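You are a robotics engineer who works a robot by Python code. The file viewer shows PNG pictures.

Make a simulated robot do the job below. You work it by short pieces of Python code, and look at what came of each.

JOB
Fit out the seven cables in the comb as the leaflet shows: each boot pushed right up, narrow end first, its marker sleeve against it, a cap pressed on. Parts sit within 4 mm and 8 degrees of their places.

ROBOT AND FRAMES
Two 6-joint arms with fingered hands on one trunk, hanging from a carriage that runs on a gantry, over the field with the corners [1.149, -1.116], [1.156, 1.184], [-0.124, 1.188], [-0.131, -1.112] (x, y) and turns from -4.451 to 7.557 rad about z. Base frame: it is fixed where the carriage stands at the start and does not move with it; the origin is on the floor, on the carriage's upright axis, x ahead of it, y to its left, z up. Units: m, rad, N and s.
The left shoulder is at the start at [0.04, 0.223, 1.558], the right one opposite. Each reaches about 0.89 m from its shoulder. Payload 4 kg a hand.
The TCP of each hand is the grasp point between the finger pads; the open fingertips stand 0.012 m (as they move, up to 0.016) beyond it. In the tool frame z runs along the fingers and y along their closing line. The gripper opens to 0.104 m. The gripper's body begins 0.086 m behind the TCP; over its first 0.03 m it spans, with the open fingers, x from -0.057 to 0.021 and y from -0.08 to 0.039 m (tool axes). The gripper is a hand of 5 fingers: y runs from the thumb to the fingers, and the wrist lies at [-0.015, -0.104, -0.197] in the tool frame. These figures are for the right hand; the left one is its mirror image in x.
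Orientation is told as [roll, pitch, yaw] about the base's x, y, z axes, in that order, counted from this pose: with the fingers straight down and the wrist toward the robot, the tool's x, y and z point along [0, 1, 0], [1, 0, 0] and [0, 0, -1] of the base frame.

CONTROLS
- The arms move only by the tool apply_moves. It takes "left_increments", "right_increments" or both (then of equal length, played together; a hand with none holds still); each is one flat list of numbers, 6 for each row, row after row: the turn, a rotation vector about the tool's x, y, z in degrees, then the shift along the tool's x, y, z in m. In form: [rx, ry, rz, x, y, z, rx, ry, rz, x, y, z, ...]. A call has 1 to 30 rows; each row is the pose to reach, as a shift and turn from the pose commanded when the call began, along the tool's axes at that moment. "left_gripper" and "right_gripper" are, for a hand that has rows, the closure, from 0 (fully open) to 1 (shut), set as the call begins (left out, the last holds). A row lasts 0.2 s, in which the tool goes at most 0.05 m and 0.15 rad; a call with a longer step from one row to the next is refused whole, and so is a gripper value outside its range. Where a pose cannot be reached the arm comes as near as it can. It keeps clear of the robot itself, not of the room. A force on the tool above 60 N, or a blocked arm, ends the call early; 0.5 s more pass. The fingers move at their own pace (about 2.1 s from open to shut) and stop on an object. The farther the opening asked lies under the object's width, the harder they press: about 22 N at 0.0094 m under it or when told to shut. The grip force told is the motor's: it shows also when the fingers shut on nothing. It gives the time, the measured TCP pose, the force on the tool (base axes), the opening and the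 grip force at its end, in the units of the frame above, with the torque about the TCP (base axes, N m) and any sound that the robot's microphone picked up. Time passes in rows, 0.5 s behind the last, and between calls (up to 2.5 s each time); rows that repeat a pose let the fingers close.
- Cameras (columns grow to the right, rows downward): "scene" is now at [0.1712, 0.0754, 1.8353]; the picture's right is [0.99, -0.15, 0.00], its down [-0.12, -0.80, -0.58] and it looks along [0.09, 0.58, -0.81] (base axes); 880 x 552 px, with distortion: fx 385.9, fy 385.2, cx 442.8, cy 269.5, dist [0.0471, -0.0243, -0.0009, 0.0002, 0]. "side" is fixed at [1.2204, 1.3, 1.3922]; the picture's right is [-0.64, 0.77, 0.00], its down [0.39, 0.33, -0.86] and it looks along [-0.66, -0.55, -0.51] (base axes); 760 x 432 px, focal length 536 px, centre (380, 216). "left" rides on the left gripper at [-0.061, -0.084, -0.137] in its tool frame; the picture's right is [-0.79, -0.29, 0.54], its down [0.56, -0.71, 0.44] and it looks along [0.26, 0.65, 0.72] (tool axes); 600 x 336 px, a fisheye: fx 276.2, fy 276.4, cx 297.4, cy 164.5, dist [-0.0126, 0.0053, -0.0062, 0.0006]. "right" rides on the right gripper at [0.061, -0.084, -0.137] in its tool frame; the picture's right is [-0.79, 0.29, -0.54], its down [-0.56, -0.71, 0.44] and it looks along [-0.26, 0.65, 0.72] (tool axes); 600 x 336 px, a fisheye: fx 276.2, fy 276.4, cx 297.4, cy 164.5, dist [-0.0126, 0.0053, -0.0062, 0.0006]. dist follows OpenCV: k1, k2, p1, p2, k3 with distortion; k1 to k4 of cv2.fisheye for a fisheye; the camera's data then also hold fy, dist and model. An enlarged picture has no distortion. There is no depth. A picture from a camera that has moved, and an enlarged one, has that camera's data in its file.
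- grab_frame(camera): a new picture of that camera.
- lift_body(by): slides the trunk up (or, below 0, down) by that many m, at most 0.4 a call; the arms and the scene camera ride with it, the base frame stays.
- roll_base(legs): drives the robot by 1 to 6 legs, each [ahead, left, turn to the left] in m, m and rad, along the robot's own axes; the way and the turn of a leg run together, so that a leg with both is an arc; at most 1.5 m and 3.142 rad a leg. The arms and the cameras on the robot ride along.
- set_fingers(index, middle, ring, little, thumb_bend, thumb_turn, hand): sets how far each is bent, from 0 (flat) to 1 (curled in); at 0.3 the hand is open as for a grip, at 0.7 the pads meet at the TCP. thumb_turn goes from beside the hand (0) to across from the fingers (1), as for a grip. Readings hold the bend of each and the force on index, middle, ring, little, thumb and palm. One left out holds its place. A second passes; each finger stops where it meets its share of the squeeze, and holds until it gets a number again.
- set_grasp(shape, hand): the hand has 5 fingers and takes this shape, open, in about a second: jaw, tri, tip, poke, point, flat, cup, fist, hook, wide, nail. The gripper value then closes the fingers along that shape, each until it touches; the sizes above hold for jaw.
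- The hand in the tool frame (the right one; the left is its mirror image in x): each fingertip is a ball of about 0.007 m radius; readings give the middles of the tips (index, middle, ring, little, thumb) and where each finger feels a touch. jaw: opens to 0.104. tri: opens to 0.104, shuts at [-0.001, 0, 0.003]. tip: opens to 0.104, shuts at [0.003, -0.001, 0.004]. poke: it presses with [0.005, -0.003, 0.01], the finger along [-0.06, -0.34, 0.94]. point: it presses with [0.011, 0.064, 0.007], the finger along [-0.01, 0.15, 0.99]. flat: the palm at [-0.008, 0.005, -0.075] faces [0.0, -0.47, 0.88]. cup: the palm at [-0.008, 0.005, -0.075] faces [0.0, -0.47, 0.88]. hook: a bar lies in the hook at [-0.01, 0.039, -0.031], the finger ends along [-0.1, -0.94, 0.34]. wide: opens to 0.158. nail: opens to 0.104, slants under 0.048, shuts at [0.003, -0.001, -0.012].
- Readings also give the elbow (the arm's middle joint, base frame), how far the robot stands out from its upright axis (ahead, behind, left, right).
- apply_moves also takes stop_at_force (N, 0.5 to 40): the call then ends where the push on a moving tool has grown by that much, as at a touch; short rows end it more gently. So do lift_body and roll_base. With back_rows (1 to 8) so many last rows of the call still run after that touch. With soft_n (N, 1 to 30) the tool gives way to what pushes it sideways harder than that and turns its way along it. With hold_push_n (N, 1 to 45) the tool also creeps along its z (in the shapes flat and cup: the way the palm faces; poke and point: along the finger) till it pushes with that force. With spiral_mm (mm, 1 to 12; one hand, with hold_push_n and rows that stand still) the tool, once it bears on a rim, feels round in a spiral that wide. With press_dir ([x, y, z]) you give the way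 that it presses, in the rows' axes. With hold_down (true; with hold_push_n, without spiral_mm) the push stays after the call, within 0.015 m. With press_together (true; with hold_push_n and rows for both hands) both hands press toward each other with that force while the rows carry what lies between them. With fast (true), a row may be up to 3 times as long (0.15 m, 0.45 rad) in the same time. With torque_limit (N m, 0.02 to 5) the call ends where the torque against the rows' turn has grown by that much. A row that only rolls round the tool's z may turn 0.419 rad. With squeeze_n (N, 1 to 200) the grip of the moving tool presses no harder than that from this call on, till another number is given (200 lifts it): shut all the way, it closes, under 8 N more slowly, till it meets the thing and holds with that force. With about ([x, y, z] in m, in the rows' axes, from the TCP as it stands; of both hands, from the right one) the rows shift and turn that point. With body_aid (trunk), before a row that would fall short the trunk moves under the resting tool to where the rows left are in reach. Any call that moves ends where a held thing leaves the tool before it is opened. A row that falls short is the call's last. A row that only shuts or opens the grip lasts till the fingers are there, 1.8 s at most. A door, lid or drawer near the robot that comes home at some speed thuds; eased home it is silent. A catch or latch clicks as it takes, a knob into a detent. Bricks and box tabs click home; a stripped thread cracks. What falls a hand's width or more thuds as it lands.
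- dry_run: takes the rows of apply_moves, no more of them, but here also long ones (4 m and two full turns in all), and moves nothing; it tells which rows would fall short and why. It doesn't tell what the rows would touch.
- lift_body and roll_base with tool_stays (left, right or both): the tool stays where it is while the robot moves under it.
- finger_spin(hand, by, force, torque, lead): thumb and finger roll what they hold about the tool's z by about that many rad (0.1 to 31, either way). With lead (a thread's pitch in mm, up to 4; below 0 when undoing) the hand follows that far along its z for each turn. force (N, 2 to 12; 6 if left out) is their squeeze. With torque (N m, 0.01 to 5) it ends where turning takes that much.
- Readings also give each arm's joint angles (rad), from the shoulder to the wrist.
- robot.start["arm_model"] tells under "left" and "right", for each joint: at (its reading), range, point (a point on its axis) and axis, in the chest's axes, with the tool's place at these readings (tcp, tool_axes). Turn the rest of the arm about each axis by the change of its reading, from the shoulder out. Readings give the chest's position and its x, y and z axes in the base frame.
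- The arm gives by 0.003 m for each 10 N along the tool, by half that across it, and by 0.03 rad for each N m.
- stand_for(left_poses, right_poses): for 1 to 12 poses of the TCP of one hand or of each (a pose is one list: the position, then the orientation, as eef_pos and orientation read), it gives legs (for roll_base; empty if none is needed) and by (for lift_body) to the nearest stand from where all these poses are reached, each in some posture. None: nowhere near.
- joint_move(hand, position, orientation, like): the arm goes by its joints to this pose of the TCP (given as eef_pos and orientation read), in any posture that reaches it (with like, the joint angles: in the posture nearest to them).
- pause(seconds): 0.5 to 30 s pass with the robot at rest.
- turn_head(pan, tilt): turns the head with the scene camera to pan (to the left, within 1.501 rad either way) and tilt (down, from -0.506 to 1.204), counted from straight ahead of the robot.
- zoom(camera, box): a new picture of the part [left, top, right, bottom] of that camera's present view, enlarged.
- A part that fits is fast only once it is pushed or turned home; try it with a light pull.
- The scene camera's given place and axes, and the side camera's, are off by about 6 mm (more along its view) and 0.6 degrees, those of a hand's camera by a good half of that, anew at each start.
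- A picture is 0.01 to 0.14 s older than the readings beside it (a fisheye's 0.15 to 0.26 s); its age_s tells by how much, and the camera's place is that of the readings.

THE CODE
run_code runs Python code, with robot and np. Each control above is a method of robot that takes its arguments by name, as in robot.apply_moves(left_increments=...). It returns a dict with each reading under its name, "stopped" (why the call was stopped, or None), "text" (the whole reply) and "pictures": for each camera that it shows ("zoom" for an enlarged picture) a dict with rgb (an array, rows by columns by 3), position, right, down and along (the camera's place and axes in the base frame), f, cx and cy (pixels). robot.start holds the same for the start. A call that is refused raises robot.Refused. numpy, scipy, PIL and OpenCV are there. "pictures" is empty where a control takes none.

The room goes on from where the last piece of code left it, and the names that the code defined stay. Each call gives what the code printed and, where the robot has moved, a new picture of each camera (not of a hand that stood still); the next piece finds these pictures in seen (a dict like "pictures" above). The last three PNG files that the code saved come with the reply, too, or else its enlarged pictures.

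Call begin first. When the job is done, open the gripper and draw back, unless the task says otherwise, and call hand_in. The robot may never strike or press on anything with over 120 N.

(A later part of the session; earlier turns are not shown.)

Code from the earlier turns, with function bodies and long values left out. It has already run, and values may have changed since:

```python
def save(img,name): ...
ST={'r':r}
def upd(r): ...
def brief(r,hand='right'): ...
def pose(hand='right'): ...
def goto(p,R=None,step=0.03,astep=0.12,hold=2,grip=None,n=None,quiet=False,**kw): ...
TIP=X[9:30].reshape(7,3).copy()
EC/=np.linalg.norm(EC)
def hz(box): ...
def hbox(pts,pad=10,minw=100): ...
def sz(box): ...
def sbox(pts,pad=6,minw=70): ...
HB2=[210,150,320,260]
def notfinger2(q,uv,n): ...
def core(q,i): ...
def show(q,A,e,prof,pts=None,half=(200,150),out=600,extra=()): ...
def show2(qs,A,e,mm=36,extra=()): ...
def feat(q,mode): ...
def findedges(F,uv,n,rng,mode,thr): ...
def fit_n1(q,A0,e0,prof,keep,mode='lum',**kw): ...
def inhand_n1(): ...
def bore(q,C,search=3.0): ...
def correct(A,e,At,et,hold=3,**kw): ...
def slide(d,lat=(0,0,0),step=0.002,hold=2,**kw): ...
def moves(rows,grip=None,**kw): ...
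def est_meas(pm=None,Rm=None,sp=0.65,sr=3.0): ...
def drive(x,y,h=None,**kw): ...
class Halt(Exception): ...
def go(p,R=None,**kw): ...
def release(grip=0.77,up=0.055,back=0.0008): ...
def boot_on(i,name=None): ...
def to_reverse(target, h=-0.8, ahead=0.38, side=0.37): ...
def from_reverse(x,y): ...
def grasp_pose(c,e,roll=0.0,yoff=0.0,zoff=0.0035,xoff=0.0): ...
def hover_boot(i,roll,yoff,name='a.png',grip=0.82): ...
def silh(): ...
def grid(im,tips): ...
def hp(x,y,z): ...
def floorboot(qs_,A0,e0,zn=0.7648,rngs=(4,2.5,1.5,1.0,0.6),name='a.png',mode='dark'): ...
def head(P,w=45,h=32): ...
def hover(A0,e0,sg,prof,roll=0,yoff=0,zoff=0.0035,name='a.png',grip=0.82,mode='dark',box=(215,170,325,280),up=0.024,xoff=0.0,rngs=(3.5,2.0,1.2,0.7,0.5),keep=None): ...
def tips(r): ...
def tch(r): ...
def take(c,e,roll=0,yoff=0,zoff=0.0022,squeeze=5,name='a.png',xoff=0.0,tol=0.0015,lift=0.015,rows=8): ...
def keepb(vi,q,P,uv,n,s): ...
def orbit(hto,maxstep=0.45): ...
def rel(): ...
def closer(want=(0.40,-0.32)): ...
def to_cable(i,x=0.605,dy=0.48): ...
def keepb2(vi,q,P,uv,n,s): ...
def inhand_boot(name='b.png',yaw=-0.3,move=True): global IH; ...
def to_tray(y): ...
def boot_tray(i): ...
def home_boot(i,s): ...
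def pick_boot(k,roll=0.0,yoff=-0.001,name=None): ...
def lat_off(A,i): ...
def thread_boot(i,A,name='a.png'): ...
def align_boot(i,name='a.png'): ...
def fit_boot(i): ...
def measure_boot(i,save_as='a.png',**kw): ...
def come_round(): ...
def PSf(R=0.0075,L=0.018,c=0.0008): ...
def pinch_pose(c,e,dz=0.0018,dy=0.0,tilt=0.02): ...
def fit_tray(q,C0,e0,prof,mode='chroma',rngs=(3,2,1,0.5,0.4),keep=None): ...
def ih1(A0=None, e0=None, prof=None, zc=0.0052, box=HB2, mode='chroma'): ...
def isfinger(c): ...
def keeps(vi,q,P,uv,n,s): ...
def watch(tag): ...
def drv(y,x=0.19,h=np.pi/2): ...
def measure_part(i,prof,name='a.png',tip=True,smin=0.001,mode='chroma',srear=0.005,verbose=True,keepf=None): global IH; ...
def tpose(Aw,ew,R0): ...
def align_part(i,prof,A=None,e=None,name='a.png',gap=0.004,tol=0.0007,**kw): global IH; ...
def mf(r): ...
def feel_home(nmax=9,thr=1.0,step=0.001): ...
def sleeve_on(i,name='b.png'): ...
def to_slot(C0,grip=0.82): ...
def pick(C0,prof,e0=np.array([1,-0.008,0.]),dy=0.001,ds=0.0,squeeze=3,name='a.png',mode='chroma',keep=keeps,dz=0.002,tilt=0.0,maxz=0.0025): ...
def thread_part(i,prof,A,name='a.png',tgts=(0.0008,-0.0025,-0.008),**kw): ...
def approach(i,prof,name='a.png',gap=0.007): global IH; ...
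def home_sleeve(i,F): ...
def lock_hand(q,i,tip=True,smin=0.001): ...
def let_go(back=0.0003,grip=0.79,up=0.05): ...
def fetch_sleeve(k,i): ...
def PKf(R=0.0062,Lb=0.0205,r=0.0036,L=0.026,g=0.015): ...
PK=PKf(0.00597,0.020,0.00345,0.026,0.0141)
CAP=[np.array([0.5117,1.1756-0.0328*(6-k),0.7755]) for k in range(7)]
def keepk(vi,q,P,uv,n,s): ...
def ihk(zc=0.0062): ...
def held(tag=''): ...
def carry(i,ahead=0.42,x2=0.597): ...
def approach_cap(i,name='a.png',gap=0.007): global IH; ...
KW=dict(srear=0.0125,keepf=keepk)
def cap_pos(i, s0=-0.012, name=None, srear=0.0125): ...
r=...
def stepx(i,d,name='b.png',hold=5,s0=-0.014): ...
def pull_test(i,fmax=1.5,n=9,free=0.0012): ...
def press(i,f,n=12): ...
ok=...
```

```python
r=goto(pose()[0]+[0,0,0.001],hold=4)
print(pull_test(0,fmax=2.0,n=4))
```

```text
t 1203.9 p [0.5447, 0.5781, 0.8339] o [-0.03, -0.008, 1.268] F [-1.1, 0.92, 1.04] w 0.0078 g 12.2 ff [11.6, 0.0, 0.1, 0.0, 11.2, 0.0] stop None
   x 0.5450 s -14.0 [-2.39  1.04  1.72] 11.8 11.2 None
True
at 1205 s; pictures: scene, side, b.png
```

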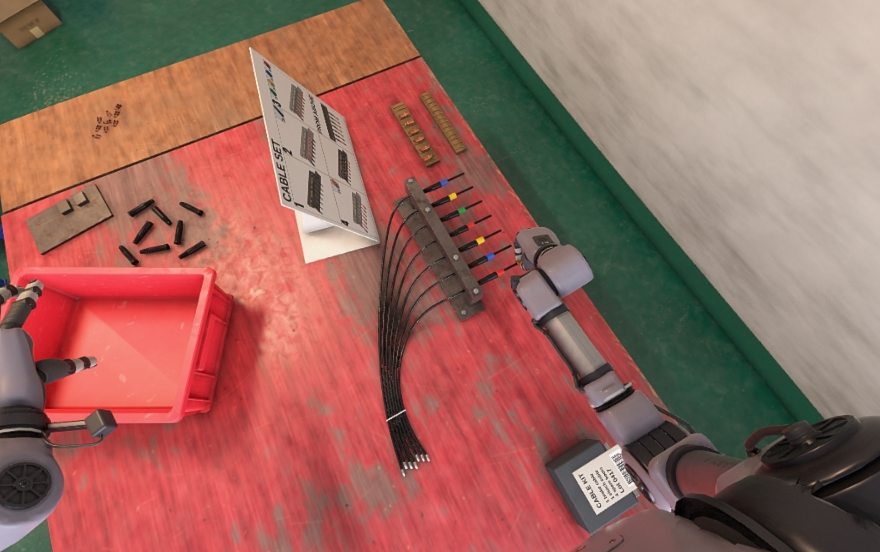

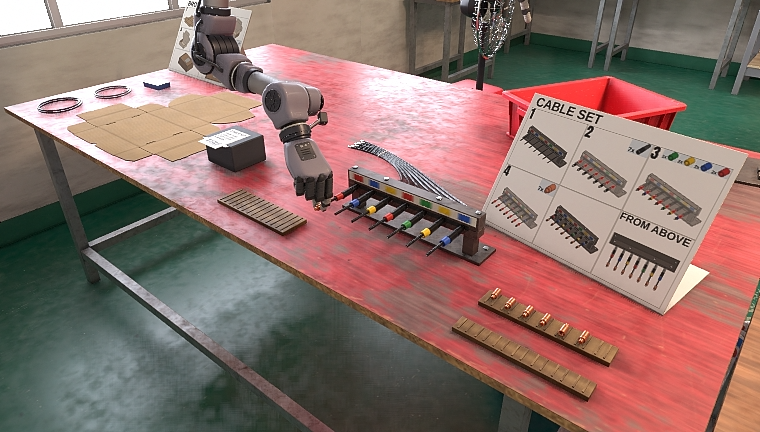

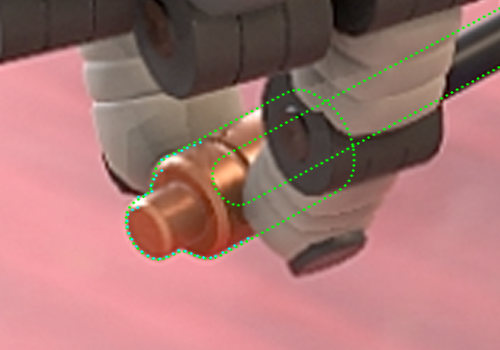

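```python
def cable_check(i,name='b.png'):
    sleeve_on(i,None); s=cap_pos(i,-0.014,srear=0.03); print('cap',i,np.round((cap_pos.A-TIP[i])*1e3,1),np.round(cap_pos.e-EC,3),cap_pos.info['n'],cap_pos.info['med'])
    T=TIP[i]; qs=sz(sbox([T-EC*0.125,T+EC*0.015],minw=70)); qh=hz(hbox([T-EC*0.12,T+EC*0.015],minw=100))
    if name: save(np.hstack([qs['rgb'],qh['rgb'][84:516]]),name)
r=slide(0.0015,lat=[0,0.0003,0.0005],step=0.001,hold=4)
let_go(back=0); cable_check(0)
```

```text
t 1206.5 p [0.5443, 0.5778, 0.8342] o [-0.03, -0.008, 1.269] F [-0.46, 1.6, 0.63] w 0.0075 g 12.0 ff [11.9, 0.1, 0.0, 0.1, 10.4, 0.0] stop None
   open [0.0, 0.1, 0.1, 0.1, 0.1, 0.1]
sleeve on 0 [-66.7   0.3  -0.9] [145] [0.079]
cap 0 [-13.4   0.1  -0.3] [-0.     0.025  0.014] [172] [0.039]
at 1211 s; pictures: scene, right, side, b.png
```

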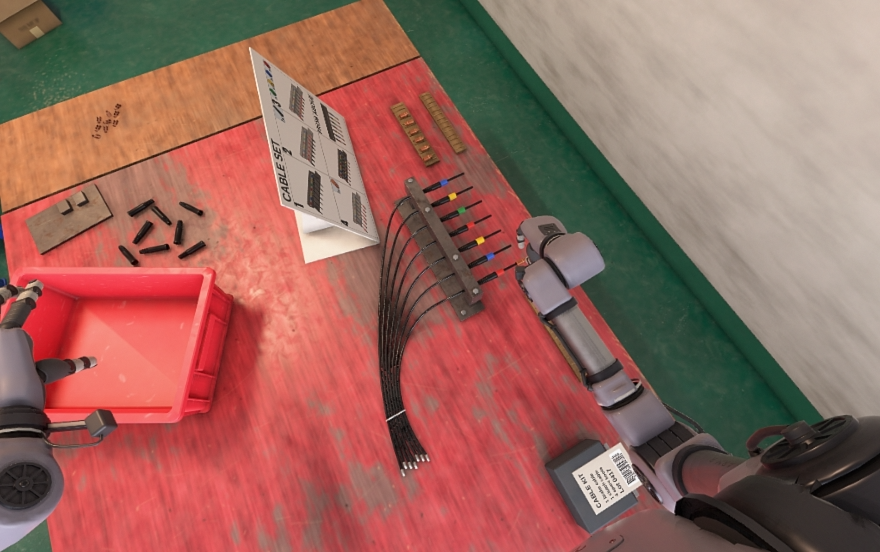

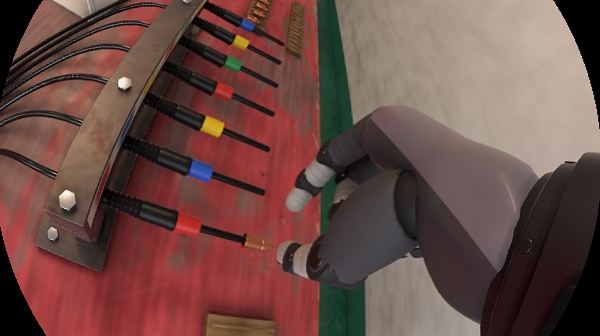

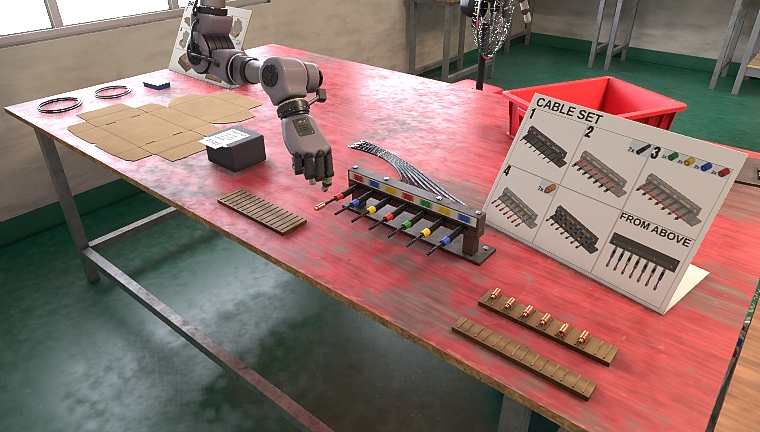

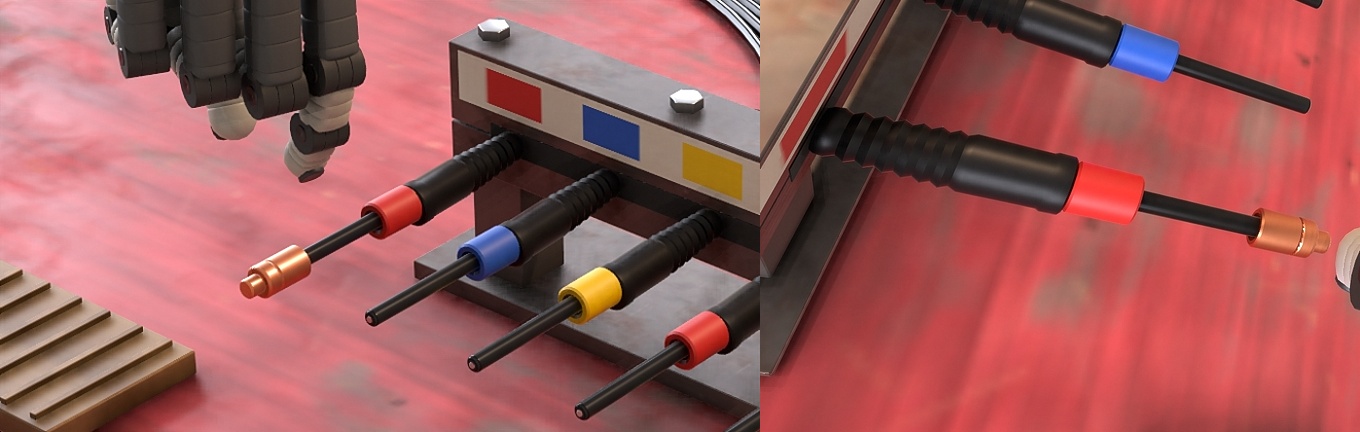

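```python
def pick_cap(k,dy=0.0005,tilt=0.0,C0=None,e0=np.array([1,-0.008,0.])):
    C0=CAP[k] if C0 is None else C0
    C,e=pick(C0,PK,e0=e0,ds=-0.003,dz=0.003,dy=dy,keep=keepk,name='c.png',tilt=tilt)
    r=upd(robot.pause(seconds=2.0)); held('2s'); t=tch(r); print('   ',tips(r))
    if (t[0][2]+t[2][2])/2>0.0058 or max(r['right_finger forces'])>3.8: raise Halt('grip doubtful')
def start_cap(i):
    go(pose()[0]+[0,0,0.010],step=0.005,hold=0,quiet=True)
    carry(i); A,e=approach_cap(i)
    A,e=align_part(i,PK,A,e,tol=0.0006,**KW)
    A,e,F=thread_part(i,PK,A,'a.png',tgts=(0.0008,-0.002,-0.005),**KW)
    s=cap_pos(i,-0.005)
    r=slide(s+0.0122,step=0.0012,hold=4,stop_at_force=4.5,quiet=True); s=cap_pos(i,-0.012); print('   s %.1f'%(s*1e3),mf(r))
    if r['stopped'] or s>-0.010: raise Halt('cap stuck')
    for k in range(5):
        F,s=stepx(i,0.0008,s0=-0.0135)
        if F[0]>0.6: break
    if s>-0.013: raise Halt('cap not down')
def press_cap(i,drop=0.0023):
    r=moves([[0]*6]*4,grip=0.83); s=cap_pos(i,-0.014)
    if s>-0.0125: raise Halt('cap moved')
    goto(pose()[0]+[0.0005,0,-drop],step=0.001,hold=3,quiet=True)
    r=moves([[0]*6]*10,grip=1.0,squeeze_n=12); brief(r); print('   ',tch(r))
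    if r['stopped']: raise Halt('regrip')
    n=0; snap=False
    for k in range(14):
        F=mf(ST['r']); lat=np.clip(np.where(np.abs(F)>1.2,F,0)*0.0003,-0.0005,0.0005)*[0,1,1]
        r=slide(0.001,lat=lat,step=0.001,hold=4,quiet=True); F=mf(r); n+=1; snap='snap' in r['text']; print('   ',np.round(F,1),end='')
        if r['stopped']: brief(r); raise Halt('press stopped')
        if snap or F[0]>13: break
    print()
    if not snap: raise Halt('no snap')
    r=slide(-0.001*(n-3),step=0.001,hold=4,quiet=True); print('   back',mf(r))
    ok=pull_test(i,fmax=2.0,n=10); print('holds',ok)
    if not ok: raise Halt('pull test')
    slide(0.0014,step=0.001,hold=3,quiet=True); let_go(back=0); cable_check(i)
to_slot(CAP[5],grip=0.83); pick_cap(5); start_cap(1)
```

```text
base [0.1869, 0.7262, 1.57] stop None
found [-0.2 -1.3 -0. ] [ 1.     -0.0017  0.0001] [113] [0.029]
t 1220.5 p [0.5124, 1.1414, 0.7823] o [0.006, 0.002, 1.316] F [0.44, -0.25, 2.79] w 0.0176 g 0.0 ff [2.3, 0.0, 0.0, 0.0, 0.3, 0.0] stop None
    [[0.0113, 0.0144, 0.0117], None, None] above plan -0.8
t 1222.7 p [0.5115, 1.1417, 0.784] o [0.006, 0.004, 1.316] F [0.08, 0.5, 2.31] w 0.0039 g 2.9 ff [4.4, 0.0, 0.1, 0.1, 4.1, 0.1] stop None
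    [[0.0041, 0.0051, 0.0071], None, [0.0016, -0.0063, 0.0051]]
t 1224.4 p [0.5104, 1.1416, 0.7881] o [0.006, 0.004, 1.316] F [-0.23, 0.04, -0.09] w 0.0037 g 3.4 ff [3.3, 0.0, 0.1, 0.0, 3.1, 0.1] stop None
lifted held [[0.005, 0.004, 0.0059], None, [0.0009, -0.0066, 0.0055]] [3.3, 0.0, 0.1, 0.0, 3.1, 0.1]
2s held [[0.0048, 0.0053, 0.0053], None, [0.001, -0.0058, 0.0061]] [3.3, 0.0, 0.0, 0.0, 3.1, 0.1]
    [[0.0063, 0.0088, 0.0048], [-0.0096, -0.0039, -0.0526], [0.0002, -0.0114, 0.0029]]
a held [[0.0052, 0.005, 0.0068], None, [0.0017, -0.0063, 0.006]] [3.3, 0.0, 0.0, 0.0, 3.2, 0.0]
base [0.1884, 0.5194, 1.57] stop None
b held [[0.0043, 0.0055, 0.0056], None, [0.0016, -0.0061, 0.0062]] [3.3, 0.0, 0.1, 0.1, 3.2, 0.0]
base [0.1903, 0.2083, 1.568] stop None
c held [[0.0049, 0.0045, 0.0059], None, [0.0013, -0.0068, 0.0058]] [3.5, 0.0, 0.0, 0.0, 3.3, 0.0]
d held [[0.0039, 0.0038, 0.0056], None, [0.0009, -0.0064, 0.0059]] [3.5, 0.0, 0.0, 0.0, 3.3, 0.0]
offset [ 8.12  1.82 -0.82] dir [-0.    -0.026 -0.007] n [117, 83] [0.052, 0.053] nu [-0.16, -0.0, -0.72, -0.01] lock [-0.7 -0.7 -0.2] [215] depth shift 1.0 in hand [12.8 -5.4  6.7]
offset [ 4.43  0.02 -0.06] dir [-0.     0.015  0.01 ] n [118, 81] [0.042, 0.048] nu [-0.18, -0.0, -0.82, -0.01] lock [-0.6 -0.8 -0.2] [233] depth shift 1.5 in hand [12.5 -5.3  7.1]
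offset [-1.6  -0.07 -0.35] dir [-0.    -0.004  0.006] n [103, 89] [0.04, 0.043] nu [-0.2, -0.0, 1.22, 0.0] lock [ 1.1 -0.9  0.8] [240] depth shift 0.7 in hand [12.9 -5.5  6.5]
offset [-1.83  0.07 -0.55] dir [-0.    -0.012  0.017] n [104, 89] [0.032, 0.043] nu [-0.2, -0.0, 1.42, 0.01] lock [ 1.1 -1.1  0.7] [190] depth shift 1.1 in hand [12.9 -5.3  6.8]
offset [-5.48  0.42 -0.42] dir [-0.    -0.008 -0.005] n [101, 91] [0.036, 0.044] nu [-0.22, -0.0, 2.0, 0.01] lock [ 1.5 -1.3  0.8] [171] depth shift 0.8 in hand [13.  -5.4  6.6]
   s -12.6 [ 0.35 -0.92 -0.15]
   x 0.5451 s -13.5 [ 0.13 -0.84  0.01] 3.0 3.7 None
   x 0.5443 s -14.1 [ 0.64 -1.05 -0.11] 2.8 3.9 None
at 1249 s; pictures: scene, right, left, side, c.png, a.png, b.png
```

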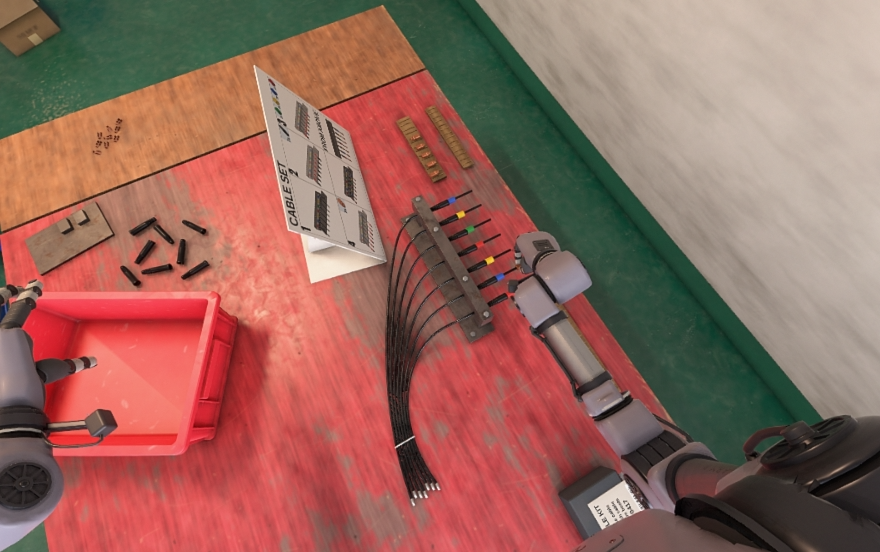

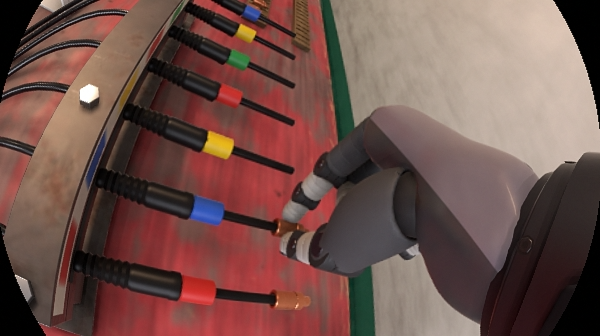

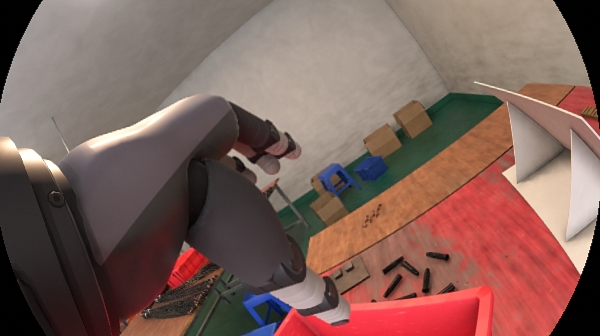

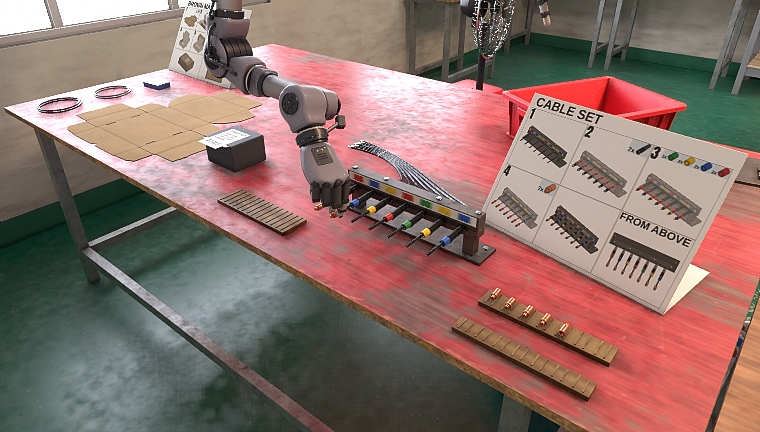

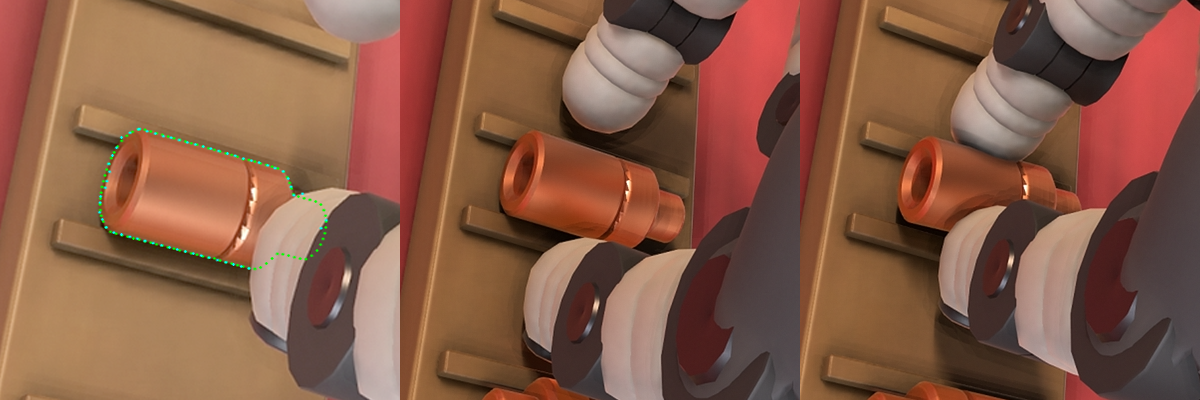

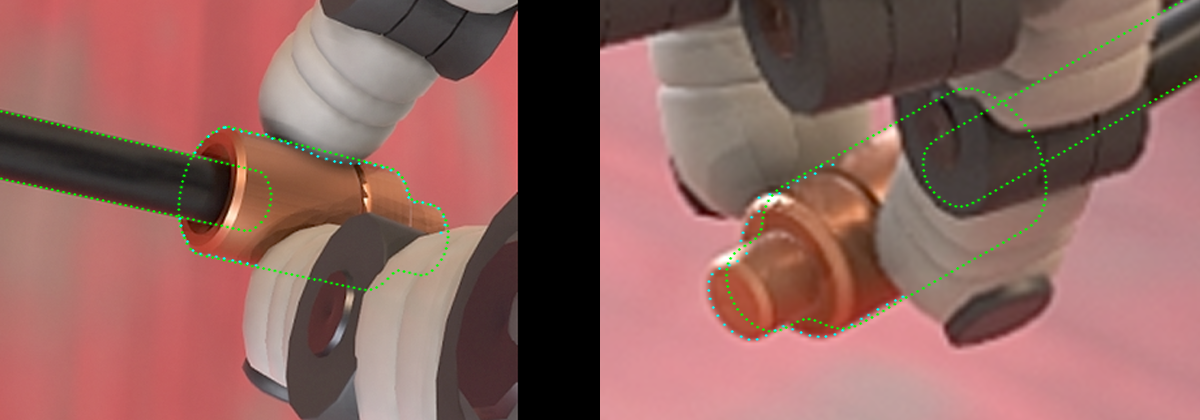

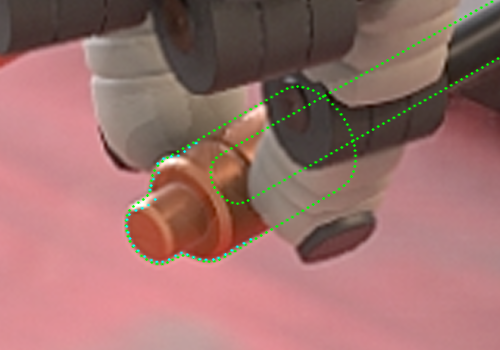

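```python
press_cap(1,drop=0.0028)
```

```text
t 1254.6 p [0.5456, 0.625, 0.8355] o [-0.024, -0.012, 1.226] F [-0.28, 0.43, 0.28] w 0.009 g 12.4 ff [10.0, 0.0, 0.0, 0.0, 9.6, 0.2] stop None
    [[0.0056, 0.0033, 0.0031], None, [0.0001, -0.0069, 0.004]]
    [1.  0.6 0.3]    [2.  0.4 1.4]    [3.  0.8 0.6]    [4.3 0.1 0.7]    [ 5.7 -0.8  1.7]    [6.8 0.6 0.2]    [7.4 0.2 0.2]    [ 5.8 -0.1  3. ]    [ 4.5 -0.1  3. ]    [ 4.4 -1.   3. ]    [ 4.7 -1.2  3.1]    [ 3.3 -0.9  3.2]    [ 4.2 -1.1  2.6]    [ 3.1 -0.3  2.7]
Traceback (most recent call last):
  File "code130", line 1, in <module>
    press_cap(1,drop=0.0028)
    ~~~~~~~~~^^^^^^^^^^^^^^^
  File "code129", line 31, in press_cap
    if not snap: raise Halt('no snap')
                 ^^^^^^^^^^^^^^^^^^^^^
Halt: no snap
at 1273 s; pictures: scene, right, side, 1407_zoom.png
```

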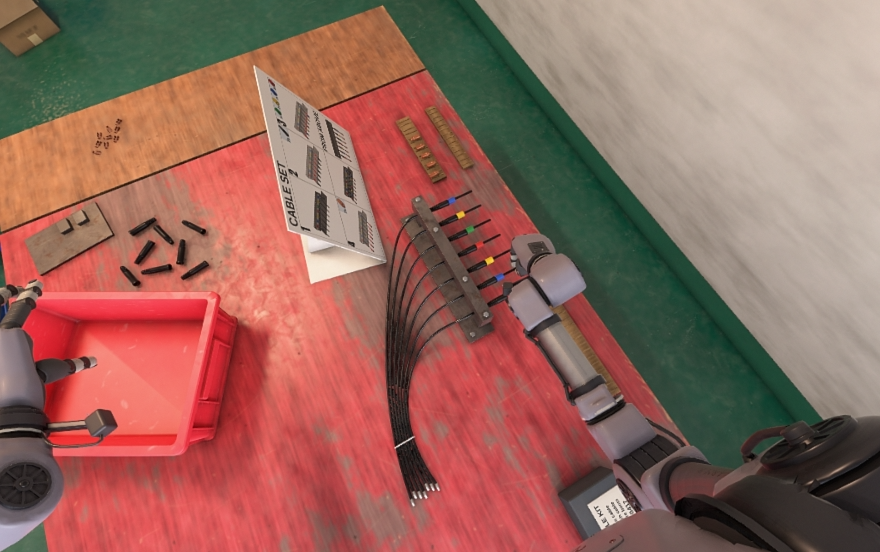

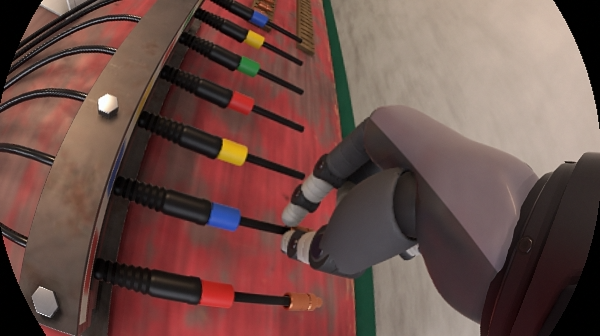

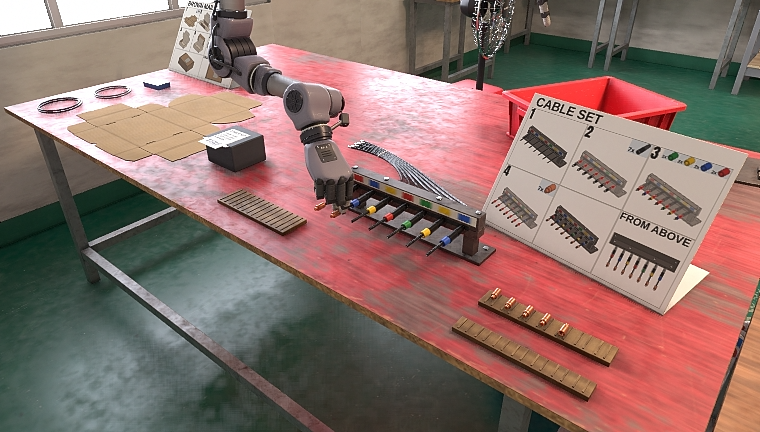

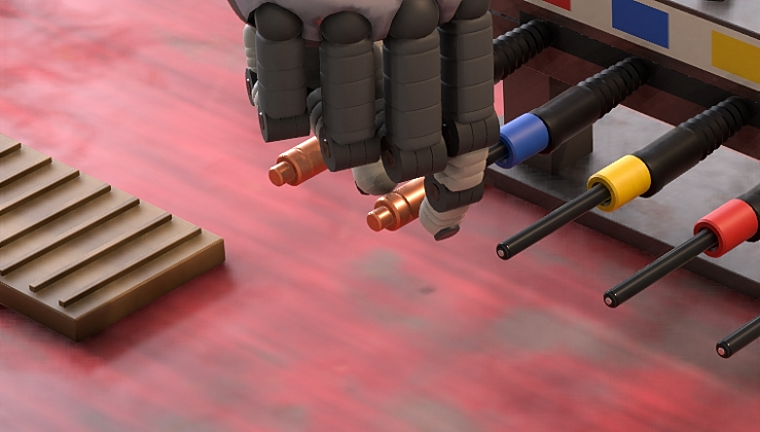

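```python
print(tch(ST['r']),tips(ST['r']),pose()[0]); q0=hz(HB2)
r=slide(-0.002,lat=[0,0,0.0006],step=0.001,hold=4); print(cap_pos(1,-0.014))
r=moves([[0]*6]*5,grip=0.82); print(cap_pos(1,-0.014,'b.png'),cap_pos.A-TIP[1],cap_pos.e); q1=hz(HB2)
save(np.hstack([q0['rgb'],q1['rgb']]),'a.png')
```

```text
[[0.0039, 0.002, 0.0072], None, [0.0014, -0.0065, 0.006]] [[0.0063, 0.0064, 0.0031], [-0.0099, -0.0027, -0.0532], [-0.0002, -0.0117, 0.0029]] [0.5332 0.6249 0.8397]
t 1274.3 p [0.5354, 0.6248, 0.8408] o [-0.024, -0.01, 1.227] F [1.28, -0.2, 3.03] w 0.003 g 5.1 ff [4.1, 0.1, 0.1, 0.1, 4.2, 0.0] stop None
-0.014211228578300246
!!SOUND heard: snap
-0.01425113021007632 [-0.0143  0.0001 -0.0003] [ 0.9996  0.0011 -0.0269]
at 1276 s; pictures: scene, right, side, b.png, a.png
```

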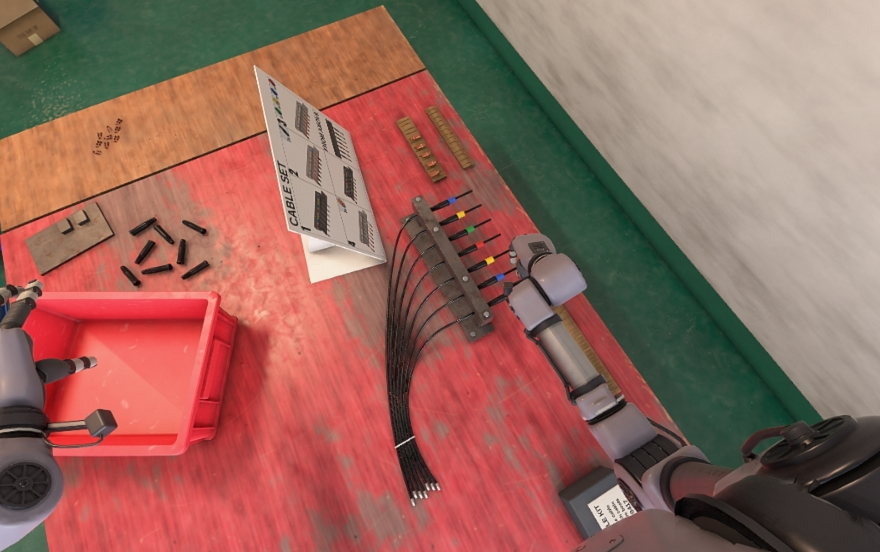

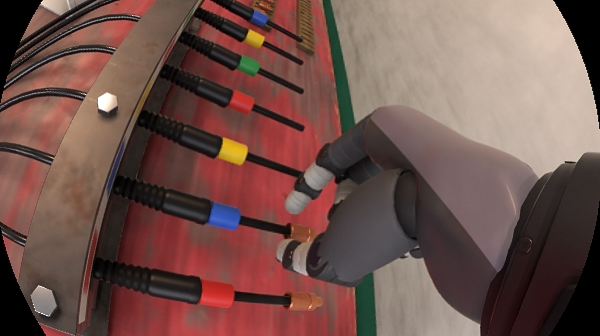

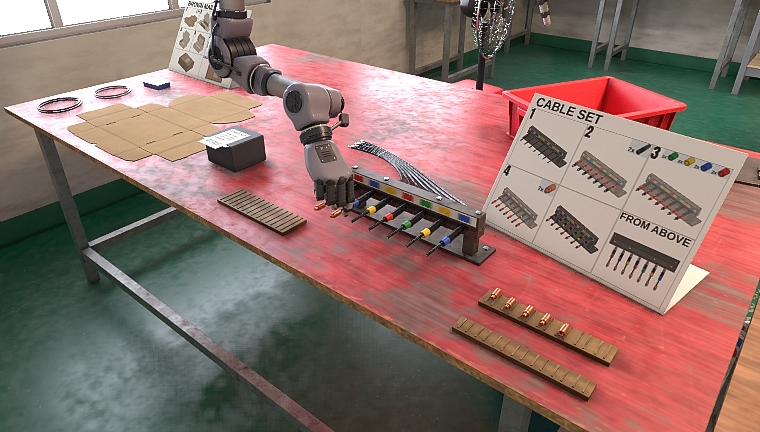

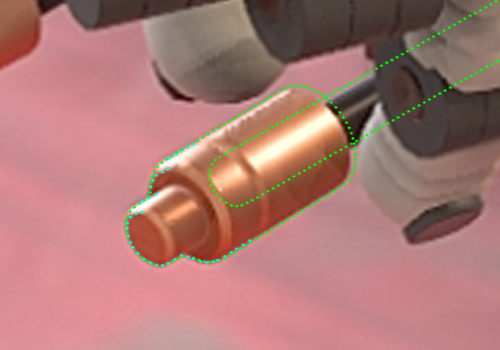

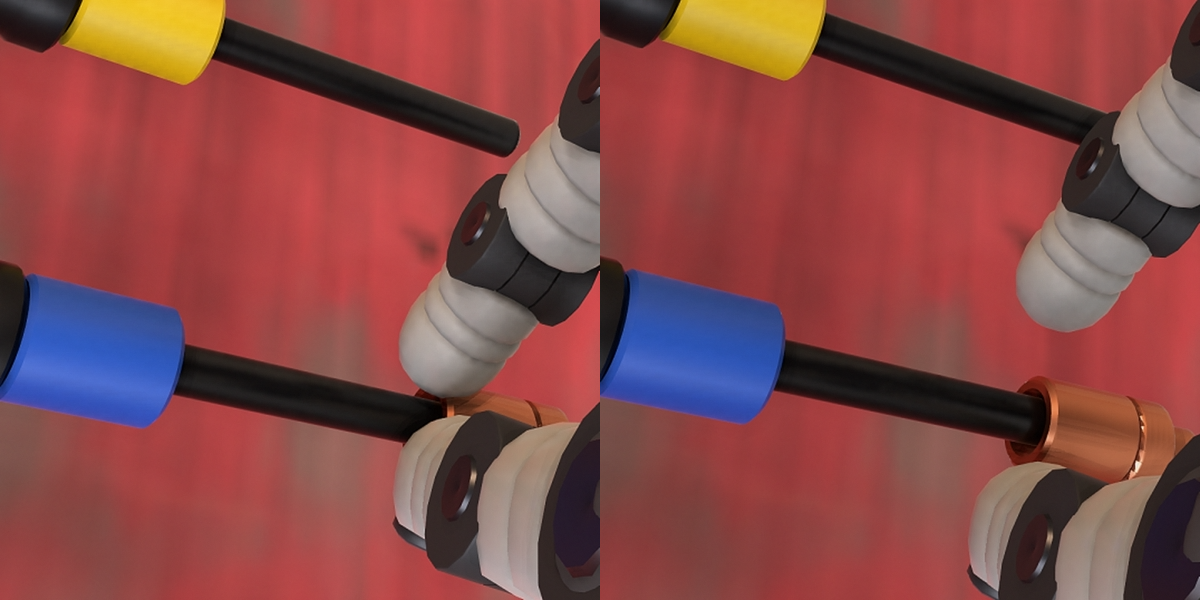

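```python
go([0.5468,0.625,0.8352],step=0.002,hold=3); print(ST['r']['right_finger forces'],cap_pos(1,-0.014))
r=moves([[0]*6]*10,grip=1.0,squeeze_n=18); brief(r); print('   ',tch(r))
for k in range(9):
    r=slide(0.001,step=0.001,hold=4,quiet=True); F=mf(r); print(np.round(F,1),tch(r),r['right_finger forces'][0])
    if F[0]>8.5 or r['stopped']: break
r=slide(-0.001*(k-1),step=0.001,hold=4,quiet=True); print('   back',mf(r))
print(pull_test(1,fmax=2.5,n=10))
```

```text
t 1278.4 p [0.5453, 0.6257, 0.8341] o [-0.024, -0.01, 1.227] F [-0.31, 0.0, -0.02] w 0.0189 g 0.1 ff [0.0, 0.0, 0.0, 0.0, 0.0, 0.0] stop None
[0.0, 0.0, 0.0, 0.0, 0.0, 0.0] -0.014204594622808956
t 1281.2 p [0.545, 0.6249, 0.8336] o [-0.024, -0.01, 1.227] F [-1.17, -0.61, 0.3] w 0.0078 g 18.0 ff [15.7, 0.0, 0.1, 0.0, 16.9, 0.0] stop None
    [[0.0053, 0.0034, 0.0037], None, [0.0009, -0.0077, 0.0034]]
[-1.5 -1.3 -0. ] [[0.0056, 0.0039, 0.0043], None, [0.0008, -0.0071, 0.0023]] 15.8
[ 1.  -1.4  0.1] [[0.0051, 0.0041, 0.0033], None, [0.0009, -0.0072, 0.0021]] 15.5
[ 2.1 -1.3  0.1] [[0.0053, 0.0039, 0.004], None, [-0.0001, -0.0063, 0.0037]] 14.5
[ 4.2 -0.3  0. ] [[0.0058, 0.0039, 0.0036], None, [0.0012, -0.0066, 0.004]] 15.0
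[ 5.6 -0.9 -0.2] [[0.0052, 0.0036, 0.0045], None, [-0.0001, -0.0071, 0.0047]] 14.8
[ 6.4 -1.5  0.4] [[0.0054, 0.0042, 0.0038], None, [0.0017, -0.0075, 0.0041]] 15.2
[ 8.  -1.5  1. ] [[0.005, 0.0029, 0.0046], None, [0.0012, -0.0071, 0.0038]] 14.6
[ 8.2 -1.4  2.2] [[0.0045, 0.0028, 0.005], None, [0.0005, -0.0071, 0.0039]] 15.4
[ 9.2 -2.6  3.7] [[0.005, 0.0028, 0.0045], None, [0.0016, -0.0069, 0.0032]] 14.9
   back [ 0.25 -2.36  4.31]
   x 0.5434 s -14.2 [-1.05 -1.83  4.6 ] 16.7 18.5 None
   x 0.5447 s -14.2 [-2.68 -2.77  4.84] 15.6 19.1 None
True
at 1298 s; pictures: scene, right, side, b.png
```

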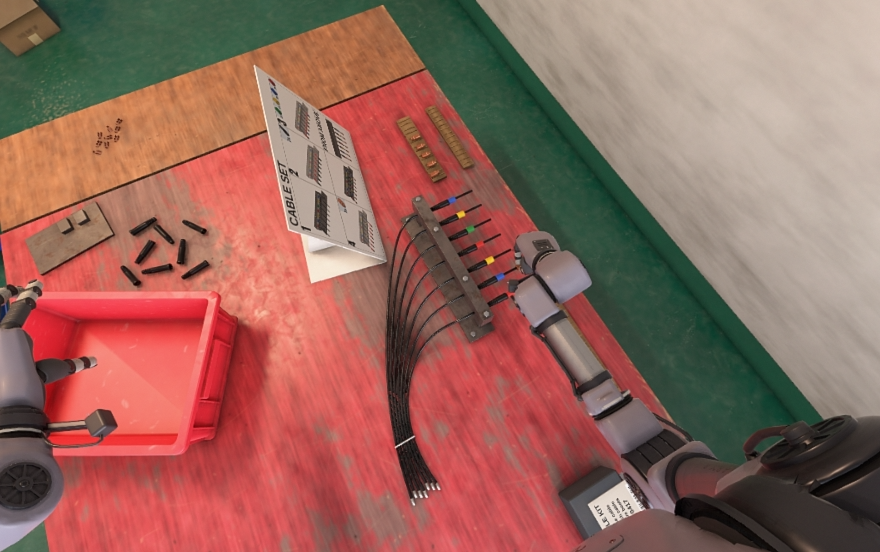

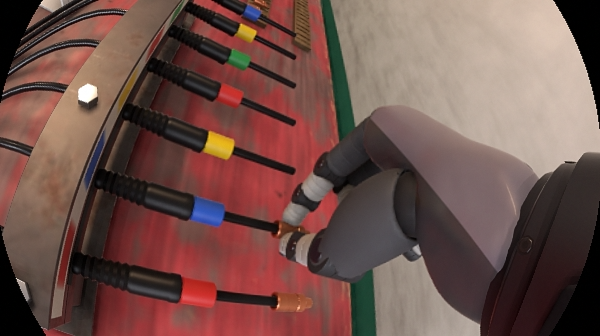

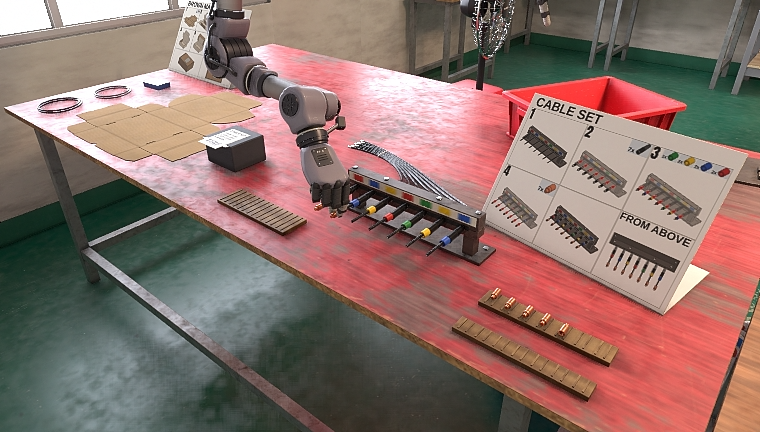

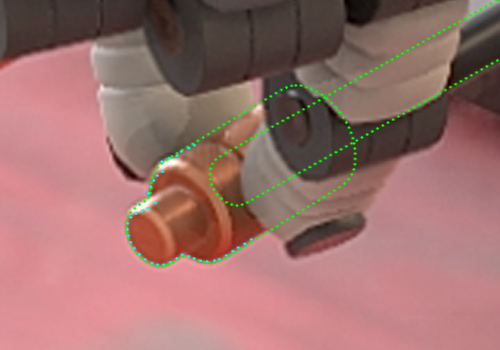

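```python
def clean_pull(i,squeeze=6,dz=0.0):
    F=mf(ST['r']); slide(max(0,-F[0])*0.0006,lat=F*[0,0.0003,0.0003],step=0.001,hold=2,quiet=True)
    r=moves([[0]*6]*4,grip=0.83)
    if dz: goto(pose()[0]+[0,0,dz],step=0.001,hold=3,quiet=True)
    r=moves([[0]*6]*10,grip=1.0,squeeze_n=squeeze); print('   regrip',mf(r),tch(r))
    ok=pull_test(i,fmax=1.8,n=7); F=mf(ST['r']); print('holds',ok,'side load %.1f'%np.linalg.norm(F[1:]))
    return ok
ok=clean_pull(1,dz=-0.001)
if ok: slide(0.0014,step=0.001,hold=3,quiet=True); let_go(back=0); cable_check(1)
```

```text
regrip [-0.28 -0.7   0.48] [[0.0031, 0.0051, 0.0037], None, [0.002, -0.0072, 0.0035]]
   x 0.5453 s -14.2 [-0.85 -1.23  0.96] 3.2 4.6 None
   x 0.5460 s -14.2 [-2.26 -1.52  0.79] 4.2 5.4 None
holds True side load 1.7
   open [0.0, 0.0, 0.1, 0.1, 0.1, 0.1]
sleeve on 1 [-66.3   0.3  -0.8] [148] [0.059]
cap 1 [-13.5   0.1  -0.3] [-0.     0.033 -0.006] [171] [0.044]
at 1314 s; pictures: scene, right, side, b.png
```

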